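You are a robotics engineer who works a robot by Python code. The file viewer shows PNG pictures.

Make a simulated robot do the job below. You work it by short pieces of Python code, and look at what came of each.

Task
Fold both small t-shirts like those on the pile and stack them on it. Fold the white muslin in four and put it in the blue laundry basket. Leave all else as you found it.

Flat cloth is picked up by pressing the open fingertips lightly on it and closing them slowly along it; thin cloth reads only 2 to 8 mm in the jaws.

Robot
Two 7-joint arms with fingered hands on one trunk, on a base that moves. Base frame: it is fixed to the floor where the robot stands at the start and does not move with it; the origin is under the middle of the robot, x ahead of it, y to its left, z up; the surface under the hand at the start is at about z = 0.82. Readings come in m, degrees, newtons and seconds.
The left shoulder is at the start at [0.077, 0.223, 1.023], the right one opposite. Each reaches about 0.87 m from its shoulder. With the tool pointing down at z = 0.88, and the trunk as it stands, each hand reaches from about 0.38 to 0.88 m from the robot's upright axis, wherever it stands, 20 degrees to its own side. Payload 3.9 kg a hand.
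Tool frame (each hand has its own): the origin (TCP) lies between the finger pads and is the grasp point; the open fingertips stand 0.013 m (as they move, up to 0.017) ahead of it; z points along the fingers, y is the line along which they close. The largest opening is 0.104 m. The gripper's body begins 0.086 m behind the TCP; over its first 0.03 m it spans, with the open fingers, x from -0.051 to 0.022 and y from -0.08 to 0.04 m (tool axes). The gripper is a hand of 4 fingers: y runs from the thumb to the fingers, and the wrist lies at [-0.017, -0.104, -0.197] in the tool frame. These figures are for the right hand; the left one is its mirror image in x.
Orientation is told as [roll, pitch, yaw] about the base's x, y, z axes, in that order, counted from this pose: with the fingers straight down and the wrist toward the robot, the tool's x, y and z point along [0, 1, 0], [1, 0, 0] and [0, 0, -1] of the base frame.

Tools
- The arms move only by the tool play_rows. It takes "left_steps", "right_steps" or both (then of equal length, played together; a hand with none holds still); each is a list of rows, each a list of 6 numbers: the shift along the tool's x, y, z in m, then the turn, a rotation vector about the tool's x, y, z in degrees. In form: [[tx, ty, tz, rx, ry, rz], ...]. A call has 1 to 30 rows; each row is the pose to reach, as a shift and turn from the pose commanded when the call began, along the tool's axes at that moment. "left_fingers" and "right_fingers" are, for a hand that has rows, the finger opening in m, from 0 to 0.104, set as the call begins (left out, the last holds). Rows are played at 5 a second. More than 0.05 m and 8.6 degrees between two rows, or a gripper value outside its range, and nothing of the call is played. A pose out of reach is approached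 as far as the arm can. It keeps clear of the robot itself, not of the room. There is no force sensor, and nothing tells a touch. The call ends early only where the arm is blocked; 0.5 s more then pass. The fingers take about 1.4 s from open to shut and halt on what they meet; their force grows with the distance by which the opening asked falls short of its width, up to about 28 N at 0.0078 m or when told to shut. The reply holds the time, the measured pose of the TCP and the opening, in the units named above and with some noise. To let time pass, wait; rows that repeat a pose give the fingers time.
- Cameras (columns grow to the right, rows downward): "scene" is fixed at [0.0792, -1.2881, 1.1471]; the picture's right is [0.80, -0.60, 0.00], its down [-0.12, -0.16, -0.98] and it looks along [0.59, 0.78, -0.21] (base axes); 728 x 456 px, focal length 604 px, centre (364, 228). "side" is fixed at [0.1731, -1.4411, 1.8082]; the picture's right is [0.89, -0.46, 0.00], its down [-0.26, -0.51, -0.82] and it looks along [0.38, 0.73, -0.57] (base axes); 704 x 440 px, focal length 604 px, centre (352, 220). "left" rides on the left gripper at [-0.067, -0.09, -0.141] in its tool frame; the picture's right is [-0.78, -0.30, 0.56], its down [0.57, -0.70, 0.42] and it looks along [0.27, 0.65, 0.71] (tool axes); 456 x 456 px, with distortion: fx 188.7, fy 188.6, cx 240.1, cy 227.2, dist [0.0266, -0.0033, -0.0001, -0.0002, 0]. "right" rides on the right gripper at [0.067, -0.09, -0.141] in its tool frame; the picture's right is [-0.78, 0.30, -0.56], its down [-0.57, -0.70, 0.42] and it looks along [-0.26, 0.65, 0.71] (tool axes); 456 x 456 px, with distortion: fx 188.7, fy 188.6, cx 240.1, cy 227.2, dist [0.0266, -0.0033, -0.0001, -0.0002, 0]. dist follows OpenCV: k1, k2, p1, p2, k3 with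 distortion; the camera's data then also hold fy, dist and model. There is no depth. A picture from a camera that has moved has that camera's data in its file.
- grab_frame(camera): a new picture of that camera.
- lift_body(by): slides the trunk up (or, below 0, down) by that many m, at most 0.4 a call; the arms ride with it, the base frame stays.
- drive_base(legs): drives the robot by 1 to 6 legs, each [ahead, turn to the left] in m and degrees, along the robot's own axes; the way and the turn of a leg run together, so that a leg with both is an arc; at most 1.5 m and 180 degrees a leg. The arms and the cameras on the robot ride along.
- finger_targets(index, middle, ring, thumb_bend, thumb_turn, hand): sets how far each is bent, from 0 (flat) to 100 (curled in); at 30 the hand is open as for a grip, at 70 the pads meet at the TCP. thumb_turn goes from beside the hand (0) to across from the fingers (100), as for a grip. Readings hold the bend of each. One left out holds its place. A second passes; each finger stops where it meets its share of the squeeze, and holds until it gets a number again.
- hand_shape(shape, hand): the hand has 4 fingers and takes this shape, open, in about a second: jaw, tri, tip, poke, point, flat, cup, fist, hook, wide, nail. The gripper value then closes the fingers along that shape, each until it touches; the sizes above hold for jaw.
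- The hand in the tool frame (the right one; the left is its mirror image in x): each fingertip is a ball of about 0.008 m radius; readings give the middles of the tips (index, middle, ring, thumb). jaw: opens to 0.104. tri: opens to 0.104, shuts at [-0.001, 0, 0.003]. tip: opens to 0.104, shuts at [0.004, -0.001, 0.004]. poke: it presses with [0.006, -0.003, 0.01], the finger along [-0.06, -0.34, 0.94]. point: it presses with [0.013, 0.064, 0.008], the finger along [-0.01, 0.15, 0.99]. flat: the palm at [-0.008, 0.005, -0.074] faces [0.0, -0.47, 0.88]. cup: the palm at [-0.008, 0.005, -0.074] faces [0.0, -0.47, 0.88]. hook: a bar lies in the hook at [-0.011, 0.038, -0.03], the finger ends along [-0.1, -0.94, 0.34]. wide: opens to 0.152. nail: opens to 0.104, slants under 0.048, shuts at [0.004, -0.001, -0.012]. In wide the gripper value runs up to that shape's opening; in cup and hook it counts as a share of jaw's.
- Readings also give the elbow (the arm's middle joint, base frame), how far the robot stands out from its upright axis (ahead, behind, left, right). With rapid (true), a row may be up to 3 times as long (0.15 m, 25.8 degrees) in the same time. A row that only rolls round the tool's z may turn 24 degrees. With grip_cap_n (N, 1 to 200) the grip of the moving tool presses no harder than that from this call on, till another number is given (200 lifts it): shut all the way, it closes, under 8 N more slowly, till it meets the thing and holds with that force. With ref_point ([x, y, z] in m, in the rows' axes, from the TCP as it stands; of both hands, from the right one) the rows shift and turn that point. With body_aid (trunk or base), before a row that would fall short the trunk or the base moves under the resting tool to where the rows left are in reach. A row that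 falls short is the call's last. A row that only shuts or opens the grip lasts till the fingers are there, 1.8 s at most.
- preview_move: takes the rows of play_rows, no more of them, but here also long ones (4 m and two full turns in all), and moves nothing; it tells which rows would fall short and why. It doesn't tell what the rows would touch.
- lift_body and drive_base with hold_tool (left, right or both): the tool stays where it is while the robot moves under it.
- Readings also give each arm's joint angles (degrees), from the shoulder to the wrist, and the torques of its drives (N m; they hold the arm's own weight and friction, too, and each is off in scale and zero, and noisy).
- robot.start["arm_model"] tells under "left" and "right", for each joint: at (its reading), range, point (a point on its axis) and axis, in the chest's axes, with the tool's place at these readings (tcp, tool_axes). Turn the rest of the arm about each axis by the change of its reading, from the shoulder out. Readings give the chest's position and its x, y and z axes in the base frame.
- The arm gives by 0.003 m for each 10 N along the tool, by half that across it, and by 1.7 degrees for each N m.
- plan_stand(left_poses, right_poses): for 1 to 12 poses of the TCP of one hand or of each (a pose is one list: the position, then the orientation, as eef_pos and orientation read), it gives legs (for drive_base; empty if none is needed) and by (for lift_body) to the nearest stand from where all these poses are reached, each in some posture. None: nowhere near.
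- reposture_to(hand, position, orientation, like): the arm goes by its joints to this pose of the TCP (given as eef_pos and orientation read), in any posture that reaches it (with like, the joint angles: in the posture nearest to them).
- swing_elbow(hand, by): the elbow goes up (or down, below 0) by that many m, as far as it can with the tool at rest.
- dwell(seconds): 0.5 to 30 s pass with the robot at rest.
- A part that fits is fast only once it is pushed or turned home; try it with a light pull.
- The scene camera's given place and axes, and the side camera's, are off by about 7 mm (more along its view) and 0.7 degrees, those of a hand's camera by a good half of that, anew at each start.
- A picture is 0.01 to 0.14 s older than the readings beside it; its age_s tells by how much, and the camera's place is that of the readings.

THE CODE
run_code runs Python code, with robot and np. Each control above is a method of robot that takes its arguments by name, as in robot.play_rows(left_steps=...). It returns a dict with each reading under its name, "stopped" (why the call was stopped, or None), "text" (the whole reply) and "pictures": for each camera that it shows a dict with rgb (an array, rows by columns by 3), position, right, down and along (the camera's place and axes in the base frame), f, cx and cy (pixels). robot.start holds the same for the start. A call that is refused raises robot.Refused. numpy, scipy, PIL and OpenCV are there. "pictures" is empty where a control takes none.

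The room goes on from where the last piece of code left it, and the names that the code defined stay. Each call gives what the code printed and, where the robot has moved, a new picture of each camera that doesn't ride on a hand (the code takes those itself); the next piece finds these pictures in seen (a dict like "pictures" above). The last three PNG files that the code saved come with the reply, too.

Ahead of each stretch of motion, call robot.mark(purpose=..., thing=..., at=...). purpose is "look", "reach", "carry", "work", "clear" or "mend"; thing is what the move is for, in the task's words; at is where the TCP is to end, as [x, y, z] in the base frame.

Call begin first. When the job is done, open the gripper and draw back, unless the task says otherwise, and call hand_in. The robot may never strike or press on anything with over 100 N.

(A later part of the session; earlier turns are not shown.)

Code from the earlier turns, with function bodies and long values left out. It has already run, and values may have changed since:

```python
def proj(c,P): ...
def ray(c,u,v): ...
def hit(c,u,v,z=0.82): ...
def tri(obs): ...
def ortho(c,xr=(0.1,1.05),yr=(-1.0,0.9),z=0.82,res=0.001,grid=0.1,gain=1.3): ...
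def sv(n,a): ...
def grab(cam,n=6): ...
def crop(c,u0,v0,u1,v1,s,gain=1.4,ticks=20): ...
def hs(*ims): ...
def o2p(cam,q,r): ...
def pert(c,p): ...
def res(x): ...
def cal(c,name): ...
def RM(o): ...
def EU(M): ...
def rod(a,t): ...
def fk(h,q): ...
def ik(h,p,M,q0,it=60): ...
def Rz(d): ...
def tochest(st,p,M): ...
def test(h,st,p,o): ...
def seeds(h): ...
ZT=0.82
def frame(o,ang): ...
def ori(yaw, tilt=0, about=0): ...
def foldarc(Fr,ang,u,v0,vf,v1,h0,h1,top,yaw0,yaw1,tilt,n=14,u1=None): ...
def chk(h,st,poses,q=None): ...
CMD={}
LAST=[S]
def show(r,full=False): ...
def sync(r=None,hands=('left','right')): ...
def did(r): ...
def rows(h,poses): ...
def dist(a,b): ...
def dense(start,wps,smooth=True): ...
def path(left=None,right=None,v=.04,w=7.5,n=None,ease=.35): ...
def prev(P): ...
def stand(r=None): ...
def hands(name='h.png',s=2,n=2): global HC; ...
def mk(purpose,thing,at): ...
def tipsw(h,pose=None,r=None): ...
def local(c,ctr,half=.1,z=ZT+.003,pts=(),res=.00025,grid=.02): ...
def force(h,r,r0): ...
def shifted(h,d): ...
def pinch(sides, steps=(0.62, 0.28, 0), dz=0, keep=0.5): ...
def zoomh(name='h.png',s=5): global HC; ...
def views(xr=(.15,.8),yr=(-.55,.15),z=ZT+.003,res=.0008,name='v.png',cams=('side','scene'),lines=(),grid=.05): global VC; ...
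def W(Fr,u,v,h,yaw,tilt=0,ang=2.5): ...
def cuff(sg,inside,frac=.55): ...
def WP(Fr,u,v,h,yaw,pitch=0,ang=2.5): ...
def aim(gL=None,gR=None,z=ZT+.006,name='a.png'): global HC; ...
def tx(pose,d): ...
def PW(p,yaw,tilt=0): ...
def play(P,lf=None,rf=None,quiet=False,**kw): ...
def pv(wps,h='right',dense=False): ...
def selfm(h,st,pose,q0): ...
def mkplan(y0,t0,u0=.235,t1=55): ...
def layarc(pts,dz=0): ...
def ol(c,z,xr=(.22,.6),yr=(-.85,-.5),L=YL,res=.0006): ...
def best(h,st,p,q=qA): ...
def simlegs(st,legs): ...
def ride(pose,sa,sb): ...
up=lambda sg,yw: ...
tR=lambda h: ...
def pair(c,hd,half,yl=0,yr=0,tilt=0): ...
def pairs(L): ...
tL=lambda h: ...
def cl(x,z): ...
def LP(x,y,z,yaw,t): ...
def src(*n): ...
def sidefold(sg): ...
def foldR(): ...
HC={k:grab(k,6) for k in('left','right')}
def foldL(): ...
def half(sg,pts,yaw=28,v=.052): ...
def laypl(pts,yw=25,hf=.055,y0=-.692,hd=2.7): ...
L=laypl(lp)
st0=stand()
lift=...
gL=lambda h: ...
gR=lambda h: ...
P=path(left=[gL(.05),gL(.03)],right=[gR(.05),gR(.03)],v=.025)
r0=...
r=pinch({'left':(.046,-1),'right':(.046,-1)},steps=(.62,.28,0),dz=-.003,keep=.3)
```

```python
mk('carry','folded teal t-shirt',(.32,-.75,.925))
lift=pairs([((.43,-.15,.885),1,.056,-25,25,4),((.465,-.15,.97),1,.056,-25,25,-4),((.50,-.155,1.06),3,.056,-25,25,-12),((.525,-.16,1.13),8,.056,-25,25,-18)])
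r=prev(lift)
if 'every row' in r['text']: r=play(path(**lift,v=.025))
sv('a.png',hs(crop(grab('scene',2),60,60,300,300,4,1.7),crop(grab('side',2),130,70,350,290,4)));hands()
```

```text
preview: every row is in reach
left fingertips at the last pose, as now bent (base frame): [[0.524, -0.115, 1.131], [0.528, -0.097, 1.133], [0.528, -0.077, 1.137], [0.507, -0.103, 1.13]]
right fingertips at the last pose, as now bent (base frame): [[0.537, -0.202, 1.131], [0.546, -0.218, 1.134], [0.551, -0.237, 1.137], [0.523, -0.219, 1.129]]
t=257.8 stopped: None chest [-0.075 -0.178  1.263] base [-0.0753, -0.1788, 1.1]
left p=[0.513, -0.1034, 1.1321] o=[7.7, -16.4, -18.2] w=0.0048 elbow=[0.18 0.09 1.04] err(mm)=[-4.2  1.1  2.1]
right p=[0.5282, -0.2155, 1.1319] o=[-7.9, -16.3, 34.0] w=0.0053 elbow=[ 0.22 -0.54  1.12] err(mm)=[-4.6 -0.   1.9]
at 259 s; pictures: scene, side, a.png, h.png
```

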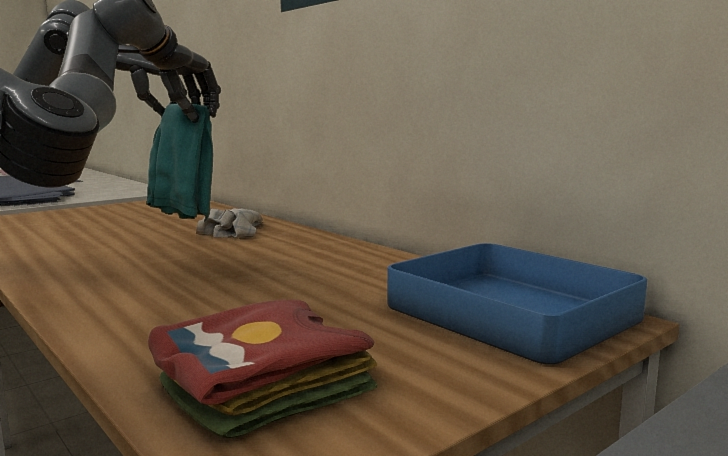

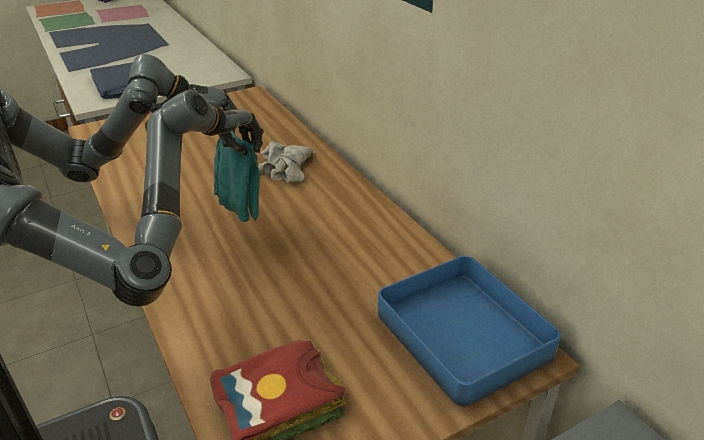

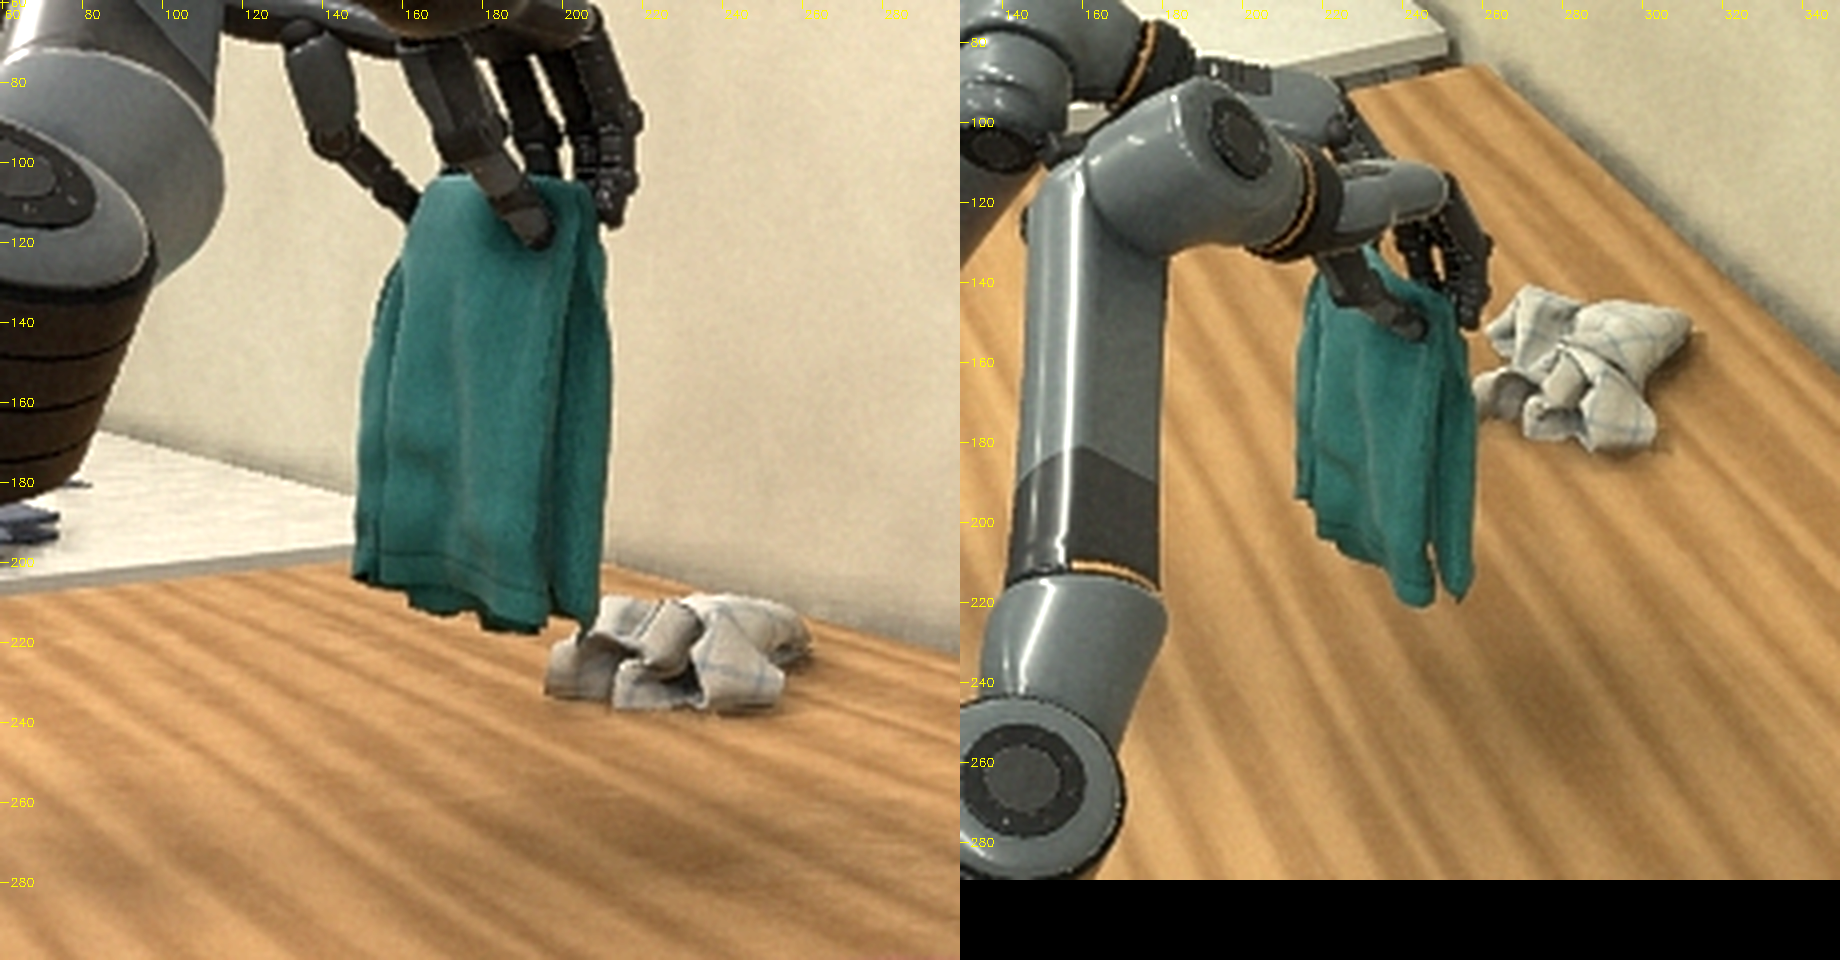

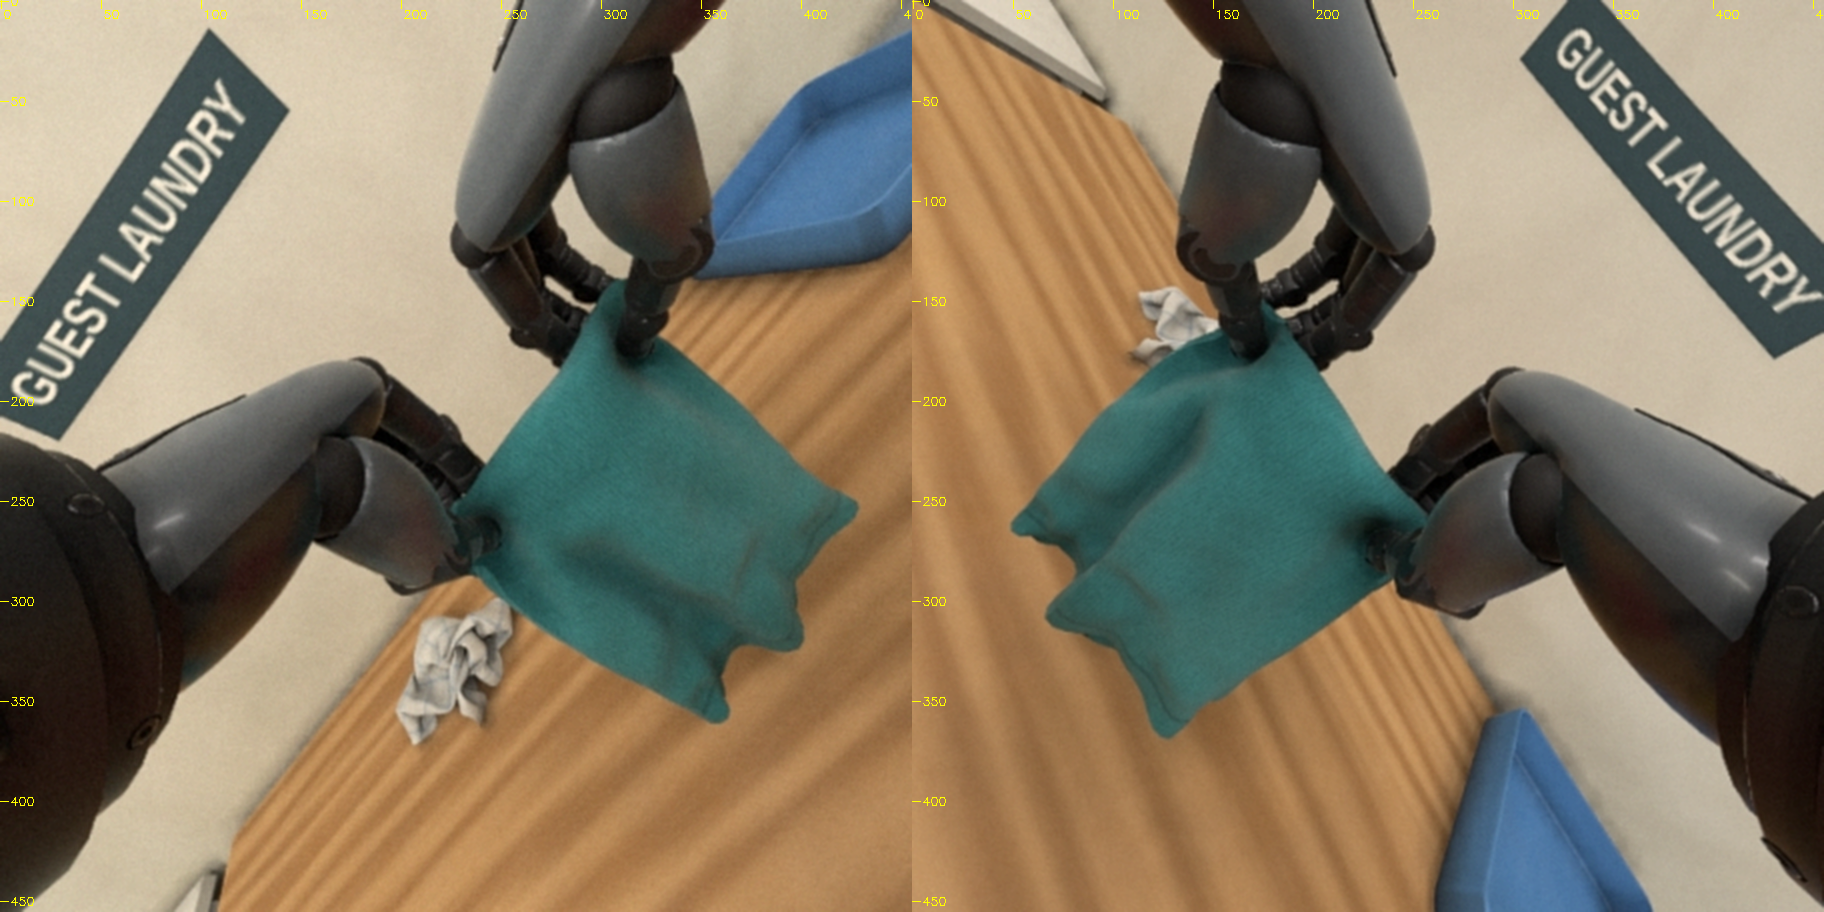

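```python
MU={'L1':grab('left',6)}
VC={k:cal(grab(k,3),k) for k in('scene','side')}
for n,a,b in [('hemR',(193,217),(244,220)),('collarR',(205.5,218),(254,220)),('hemL',(148.5,204),(214,194)),('topR',(203,105),(251,146))]:
    p,e=tri([(VC['scene'],*a),(VC['side'],*b)]);print(n,p.round(3),np.round(e,4))
st0=stand()
for legs in ([[0,-45],[.06,0]],[[.06,-43]],[[0,-43],[.04,0]],[[0,-42]]):
    st=simlegs(st0,legs)
    Wp={h:[ride(p,st,st0) for p in L[h]] for h in L}
    P=path(**Wp,v=.045,w=8.3);n=len(P['left']);k=-(-n//30)
    t=robot.preview_move(**{h+'_steps':rows(h,(x[::-1][::k])[::-1]) for h,x in P.items()})['text']
    print(legs,n,[l[:230] for l in t.split('\n') if 'fingertips' not in l])
```

```text
hemR [ 0.5   -0.233  0.947] [0.002 0.002]
collarR [ 0.523 -0.238  0.943] [0.001 0.001]
hemL [ 0.465 -0.097  0.957] [0.0016 0.0016]
topR [ 0.533 -0.236  1.147] [0.0019 0.0019]
[[0, -45], [0.06, 0]] 15 ['every row is in reach']
[[0.06, -43]] 16 ['every row is in reach']
[[0, -43], [0.04, 0]] 16 ['every row is in reach']
[[0, -42]] 17 ['right hand would fall short: row 7 (row 7: the arm is stretched; short by 0.004 m and 1.0 degrees; another posture of the arm reaches the last pose; with body_aid the robot looks for a place from which the rows are in reach)']
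at 260 s; pictures: scene, side
```

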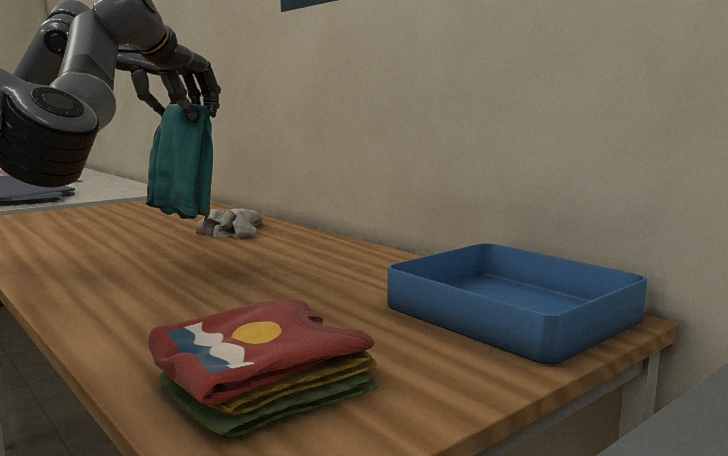

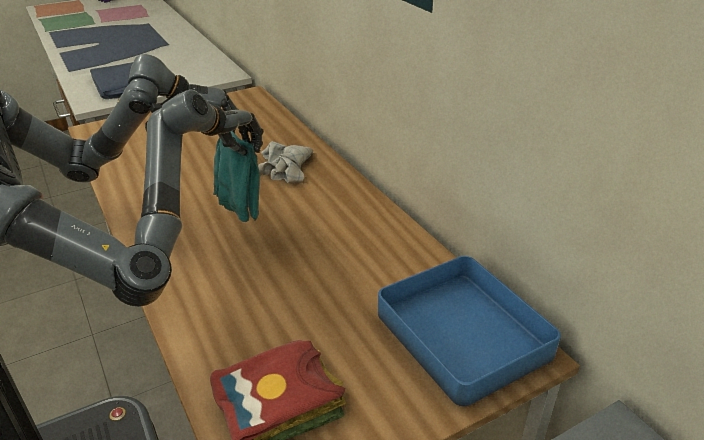

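```python
r=did(robot.drive_base(legs=[[.06,-43]]));print(stand())
S=laypl([(.525,1.10,-25)],hf=.056)
P=path(**S,v=.028,w=6)
r=prev(P)
if 'every row' in r['text']: r=play(P);show(r,True)
VC={k:cal(grab(k,3),k) for k in('scene','side')}
sv('a.png',hs(crop(VC['scene'],130,90,430,440,3,1.6),crop(VC['side'],200,200,400,440,4)));hands()
```

```text
(-0.0213, -0.1972, np.float64(-41.761062931208635), 1.2634)
preview: every row is in reach
left fingertips at the last pose, as now bent (base frame): [[0.532, -0.643, 1.099], [0.537, -0.625, 1.101], [0.536, -0.604, 1.106], [0.517, -0.63, 1.096]]
right fingertips at the last pose, as now bent (base frame): [[0.537, -0.729, 1.099], [0.545, -0.746, 1.103], [0.546, -0.766, 1.107], [0.522, -0.746, 1.097]]
t=264.4 stopped: None chest [-0.021 -0.198  1.264] base [-0.0174, -0.1978, -42.1]
left p=[0.5224, -0.6308, 1.0996] o=[11.5, -22.5, -24.5] w=0.0046 elbow=[ 0.36 -0.26  1.11] err(mm)=[ 0.  -0.6 -0.4]
right p=[0.5284, -0.7426, 1.0996] o=[-11.0, -22.7, 29.8] w=0.0047 elbow=[ 0.06 -0.65  1.19] err(mm)=[ 0.8 -0.6 -0.4]
t=264.4 stopped: None chest [-0.021 -0.198  1.264] base [-0.0174, -0.1978, -42.1]
left p=[0.5224, -0.6308, 1.0996] o=[11.5, -22.5, -24.5] w=0.0046 elbow=[ 0.36 -0.26  1.11] err(mm)=[ 0.  -0.6 -0.4]
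   q [54.0, 10.3, -44.2, 79.7, -13.9, -95.4, 61.9] 
   tau [19.6, 1.37, 8.55, 7.29, -1.82, 0.3, -0.09] 
   tips [[-0.0076, 0.0131, 0.0057], [0.0109, 0.012, 0.0051], [0.0296, 0.0052, 0.0006], [0.0, -0.0056, 0.0014]] [66.0, 66.0, 71.0, 68.0, 100.0]
right p=[0.5284, -0.7426, 1.0996] o=[-11.0, -22.7, 29.8] w=0.0047 elbow=[ 0.06 -0.65  1.19] err(mm)=[ 0.8 -0.6 -0.4]
   q [65.2, 27.9, -30.8, 57.7, 88.5, -57.2, -52.1] 
   tau [20.89, 5.26, 5.69, 5.27, 0.08, 1.01, 0.0] 
   tips [[0.0078, 0.014, 0.0052], [-0.0107, 0.0132, 0.0043], [-0.0306, 0.0057, 0.001], [0.0017, -0.0055, 0.0004]] [65.0, 65.0, 70.0, 68.0, 100.0]
at 266 s; pictures: scene, side, a.png, h.png
```

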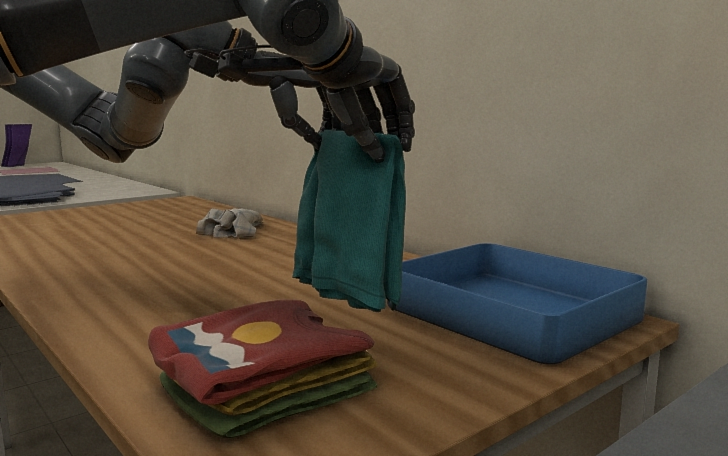

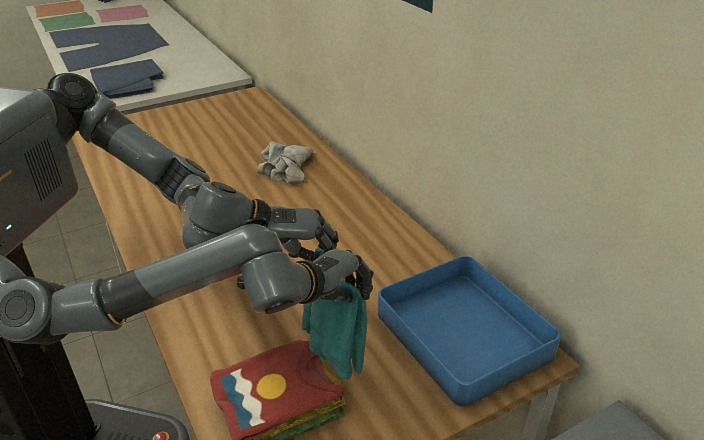

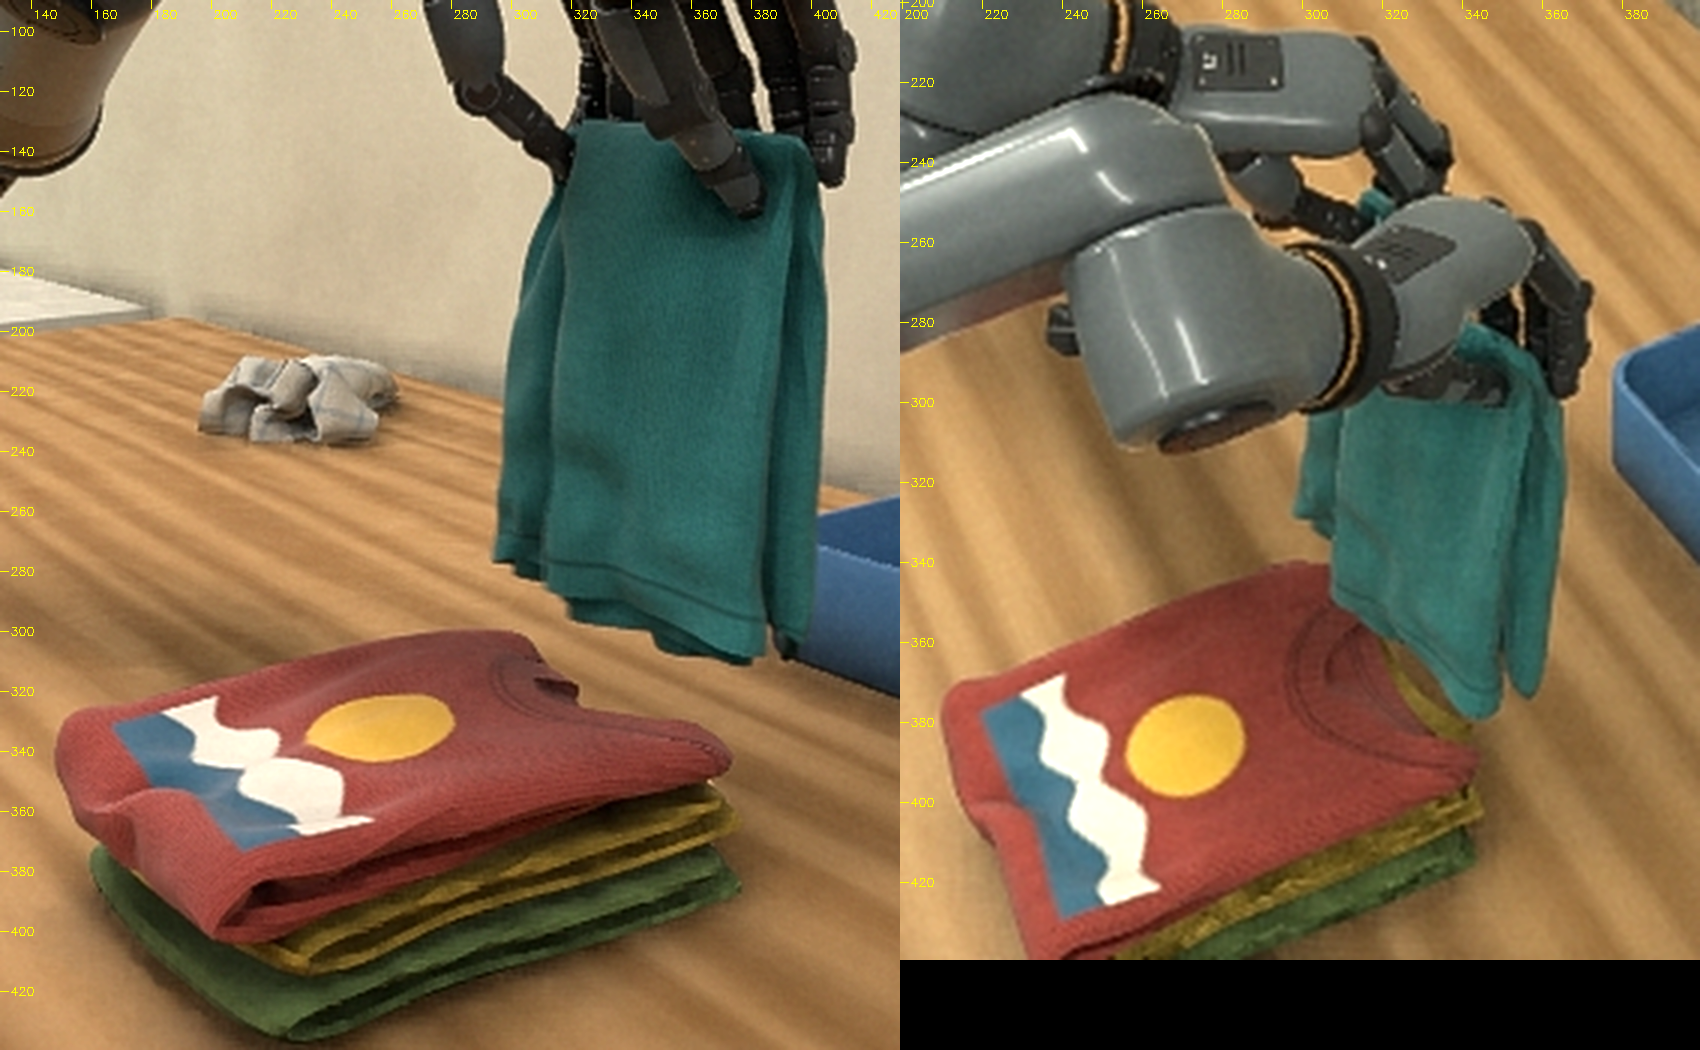

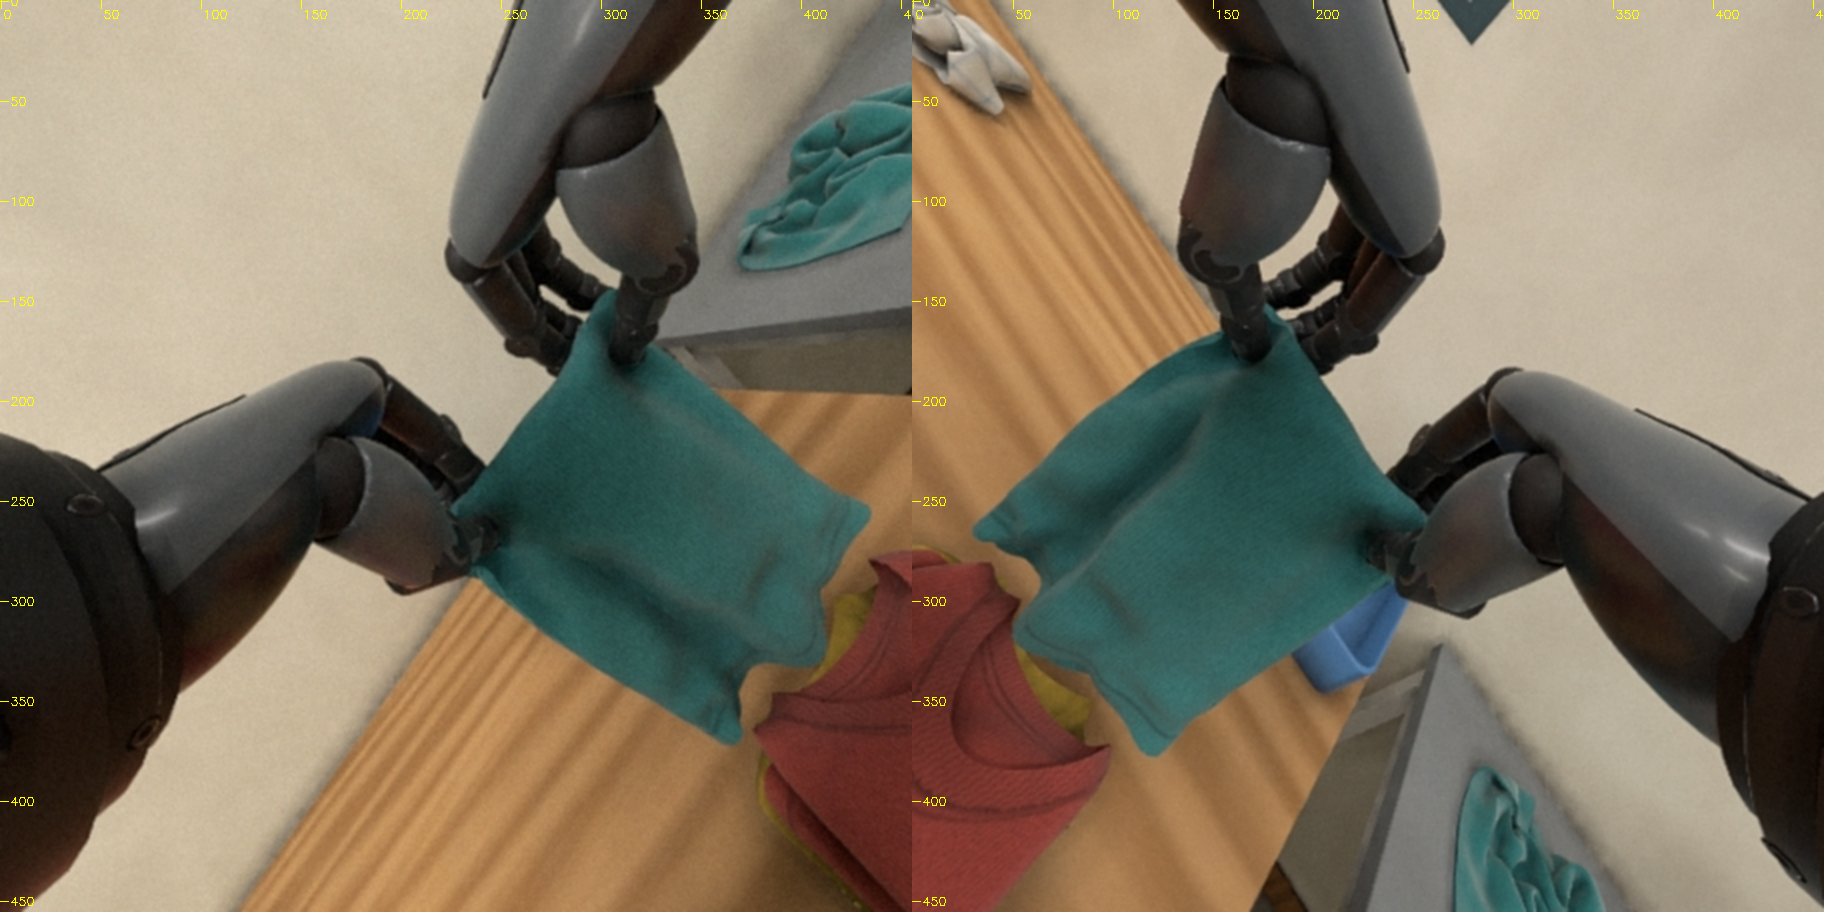

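```python
for n,obs in [('hemR',[(VC['scene'],380,311),(VC['side'],346,379),(HC['right'],121,377),(HC['left'],434,255)]),('collarR',[(VC['scene'],392,309),(VC['side'],357,374)]),('hemL',[(VC['scene'],294,277),(VC['side'],299,328),(HC['left'],368,371),(HC['right'],31,268)]),
    ('redtipR',[(VC['scene'],372,343),(VC['side'],344,389),(HC['right'],99,372)]),('redL',[(VC['scene'],303,302),(VC['side'],306,341),(HC['left'],377,365)]),('redfoldL',[(VC['scene'],153,330),(VC['side'],211,372)]),('redfoldR',[(VC['scene'],203,400),(VC['side'],233,438)])]:
    p,e=tri(obs);print(n,p.round(3),np.round(e,4))
```

```text
hemR [ 0.506 -0.768  0.913] [0.0005 0.0033 0.0057 0.0034]
collarR [ 0.535 -0.759  0.906] [0.0021 0.0021]
hemL [ 0.48  -0.619  0.925] [0.0009 0.0026 0.0051 0.0055]
redtipR [ 0.507 -0.755  0.869] [0.0028 0.0033 0.0016]
redL [ 0.493 -0.622  0.889] [0.0018 0.0033 0.0051]
redfoldL [ 0.291 -0.617  0.894] [0.0003 0.0003]
redfoldR [ 0.287 -0.759  0.867] [0.0014 0.0014]
at 266 s; pictures: none, as the robot has not moved
```

```python
A=laypl([(.526,1.082,-27),(.495,1.062,-30),(.44,1.04,-34),(.385,1.003,-38),(.345,.96,-42),(.324,.93,-45)],hf=.056,y0=-.688)
B=laypl([(.305,.934,-45),(.27,.945,-43),(.262,.985,-36)],hf=.06,y0=-.688)
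P=path(**A,v=.018)
r=prev({h:P[h]+B[h] for h in P})
if 'every row' in r['text']: r=play(P)
VC={k:cal(grab(k,3),k) for k in('scene','side')}
sv('a.png',hs(crop(VC['scene'],60,220,410,450,3,1.6),crop(VC['side'],170,300,380,440,4)));hands()
```

```text
preview: every row is in reach
left fingertips at the last pose, as now bent (base frame): [[0.269, -0.647, 0.986], [0.274, -0.629, 0.99], [0.272, -0.609, 0.994], [0.255, -0.633, 0.981]]
right fingertips at the last pose, as now bent (base frame): [[0.275, -0.741, 0.986], [0.281, -0.759, 0.991], [0.281, -0.779, 0.995], [0.261, -0.757, 0.981]]
t=271.5 stopped: None chest [-0.022 -0.198  1.264] base [-0.0174, -0.1978, -42.1]
left p=[0.3204, -0.6361, 0.9297] o=[22.7, -39.7, -30.5] w=0.0043 elbow=[ 0.28 -0.29  1.08] err(mm)=[-1.  -0.5 -0.3]
right p=[0.3264, -0.7475, 0.9303] o=[-23.0, -40.1, 35.9] w=0.0047 elbow=[-0.15 -0.6   1.04] err(mm)=[-0.2  0.   0.3]
at 272 s; pictures: scene, side, a.png, h.png
```

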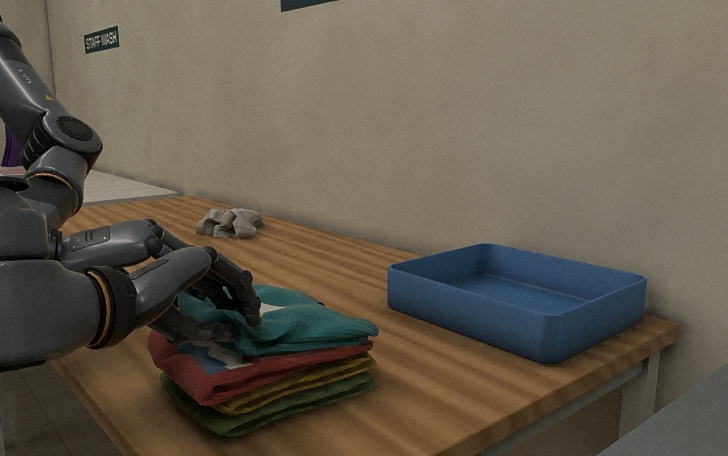

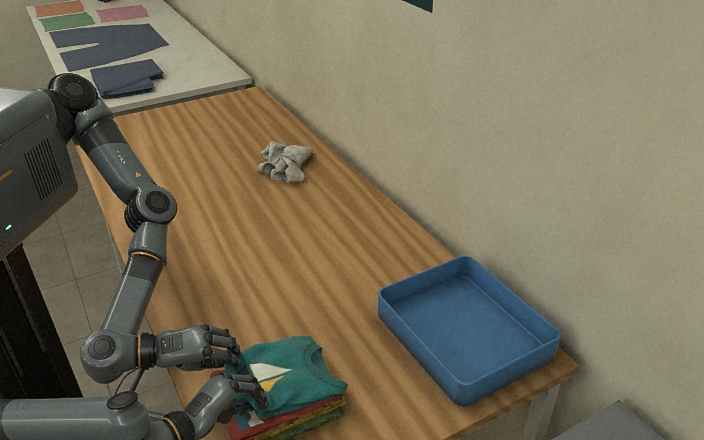

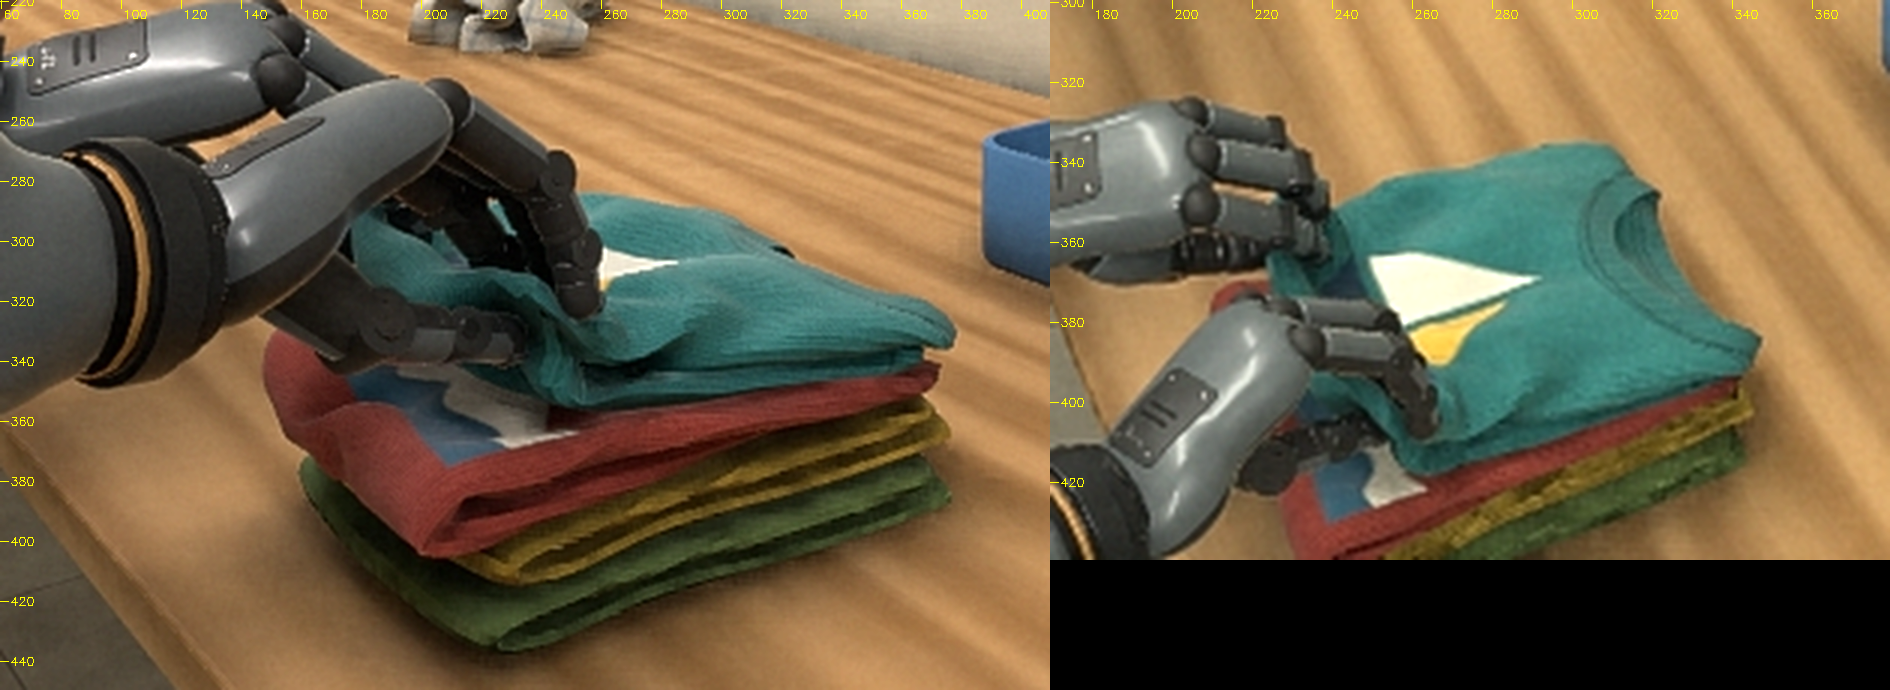

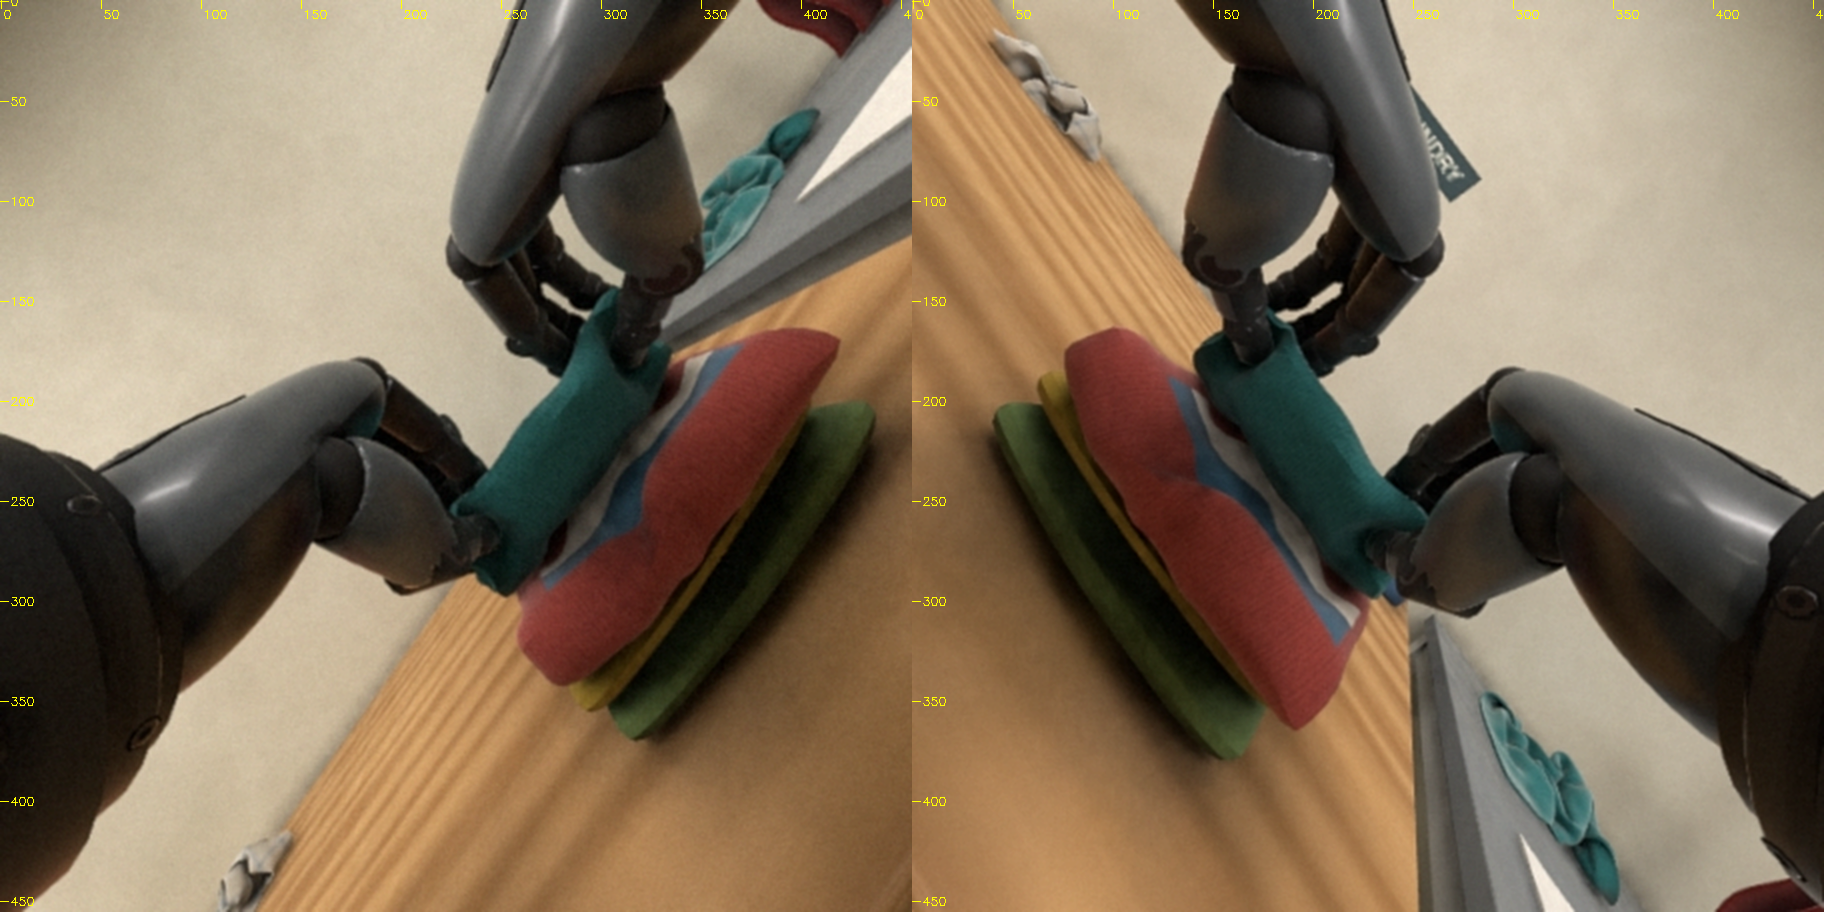

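```python
A=laypl([(.315,.926,-45)],hf=.057,y0=-.688)
B=laypl([(.295,.929,-45),(.258,.932,-44),(.25,.965,-38),(.29,1.01,-25)],hf=.06,y0=-.688)
r=prev({h:A[h]+B[h] for h in A})
if 'every row' in r['text']:
    play(path(**A,v=.006),quiet=True)
    mk('clear','teal t-shirt on the pile',(.29,-.75,1.01))
    P=path(**B,v=.016)
    r=play({h:[CMD[h]]+P[h] for h in P},lf=.04,rf=.04)
VC={k:cal(grab(k,3),k) for k in('scene','side')}
sv('a.png',hs(crop(VC['scene'],110,240,410,450,3,1.6),crop(VC['side'],170,300,380,440,4)));hands()
```

```text
preview: every row is in reach
left fingertips at the last pose, as now bent (base frame): [[0.297, -0.646, 1.009], [0.303, -0.628, 1.012], [0.301, -0.608, 1.016], [0.282, -0.631, 1.007]]
right fingertips at the last pose, as now bent (base frame): [[0.303, -0.74, 1.009], [0.31, -0.757, 1.012], [0.311, -0.777, 1.017], [0.288, -0.755, 1.007]]
t=277.0 stopped: None chest [-0.022 -0.198  1.264] base [-0.0174, -0.1978, -42.1]
left p=[0.2871, -0.634, 1.0093] o=[11.2, -22.6, -24.7] w=0.0416 elbow=[ 0.3  -0.29  1.09] err(mm)=[-0.1 -0.7 -0.7]
right p=[0.2924, -0.7533, 1.0099] o=[-11.3, -22.7, 30.2] w=0.0423 elbow=[-0.18 -0.66  1.12] err(mm)=[-0.4 -0.2 -0.1]
at 277 s; pictures: scene, side, a.png, h.png
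```

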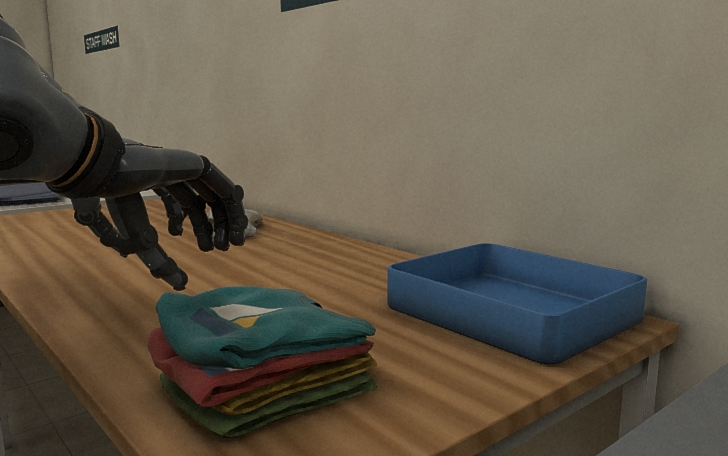

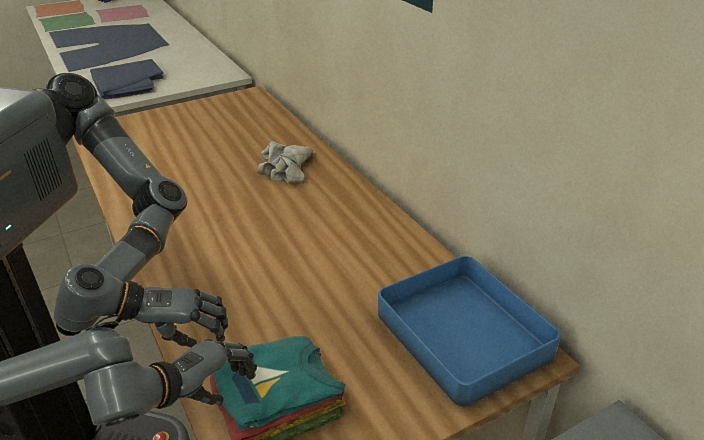

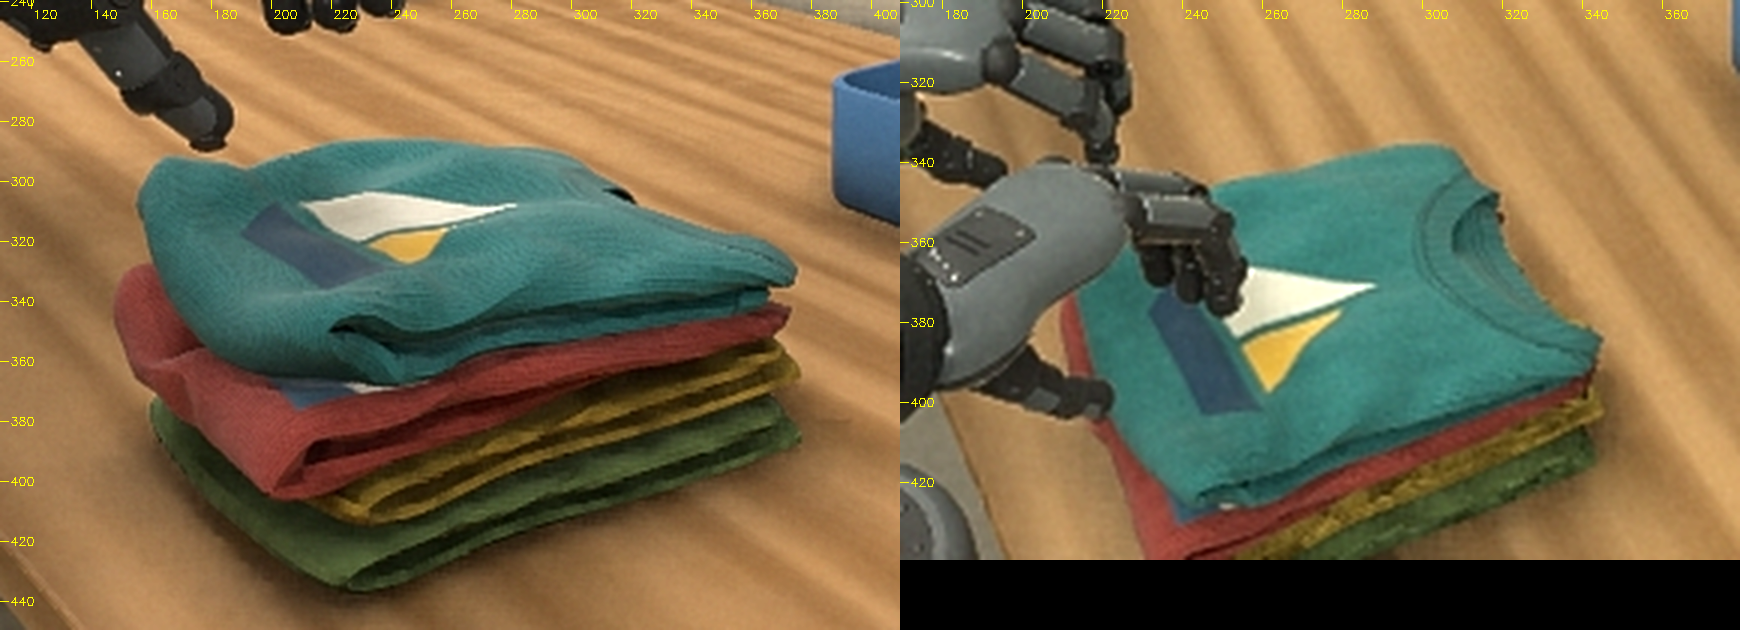

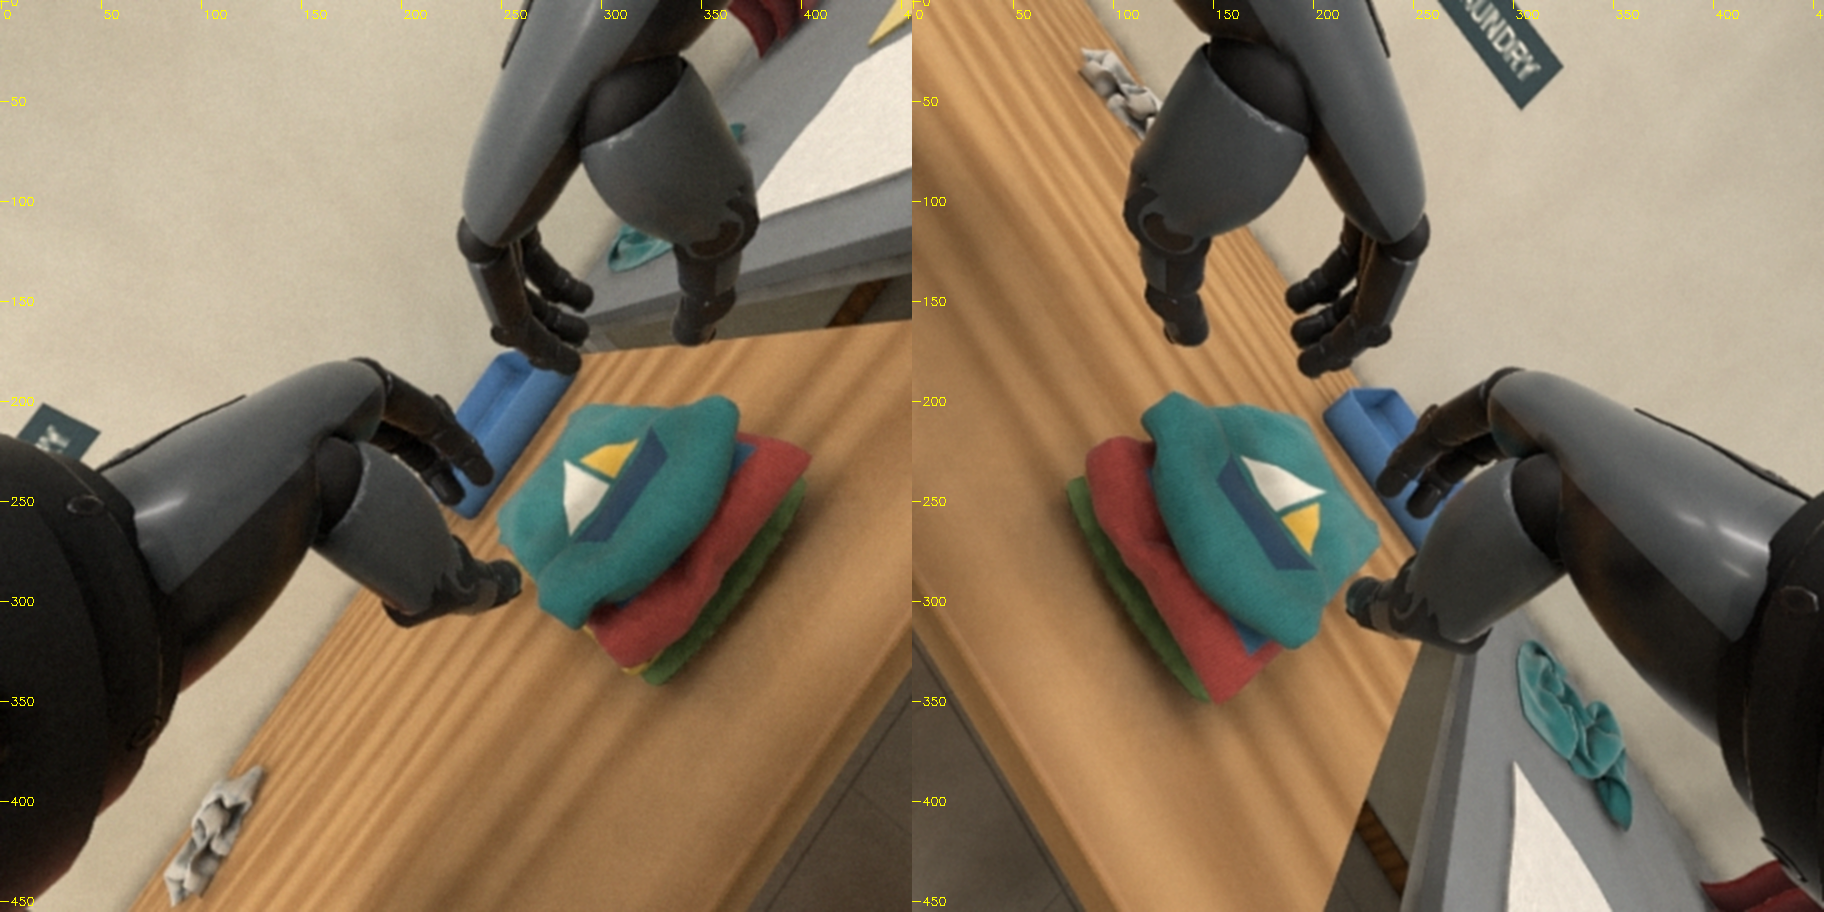

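```python
for n,obs in [('cornerL',[(VC['scene'],166,293),(HC['left'],280,305),(HC['right'],130,197)]),('cornerR',[(VC['scene'],224,346),(HC['left'],360,199),(HC['right'],196,315),(VC['side'],246,420)]),
   ('sailtip',[(VC['scene'],282,308),(VC['side'],288,371),(HC['left'],285,268),(HC['right'],206,246)]),('hullL',[(VC['scene'],190,318),(VC['side'],232,378),(HC['left'],303,270),(HC['right'],153,233)]),('collarR',[(VC['scene'],375,331),(VC['side'],345,385)])]:
    p,e=tri(obs);print(n,p.round(3),np.round(e,4))
sv('a.png',hs(ol(HC['left'],.915),ol(VC['side'],.915)))
```

```text
cornerL [ 0.306 -0.616  0.932] [0.0049 0.0042 0.0009]
cornerR [ 0.308 -0.774  0.921] [0.0018 0.0011 0.0031 0.0025]
sailtip [ 0.423 -0.677  0.894] [0.0151 0.0056 0.0383 0.0285]
hullL [ 0.319 -0.665  0.917] [0.0017 0.0035 0.0009 0.0031]
collarR [ 0.511 -0.754  0.882] [0.0017 0.0017]
at 277 s; pictures: a.png
```

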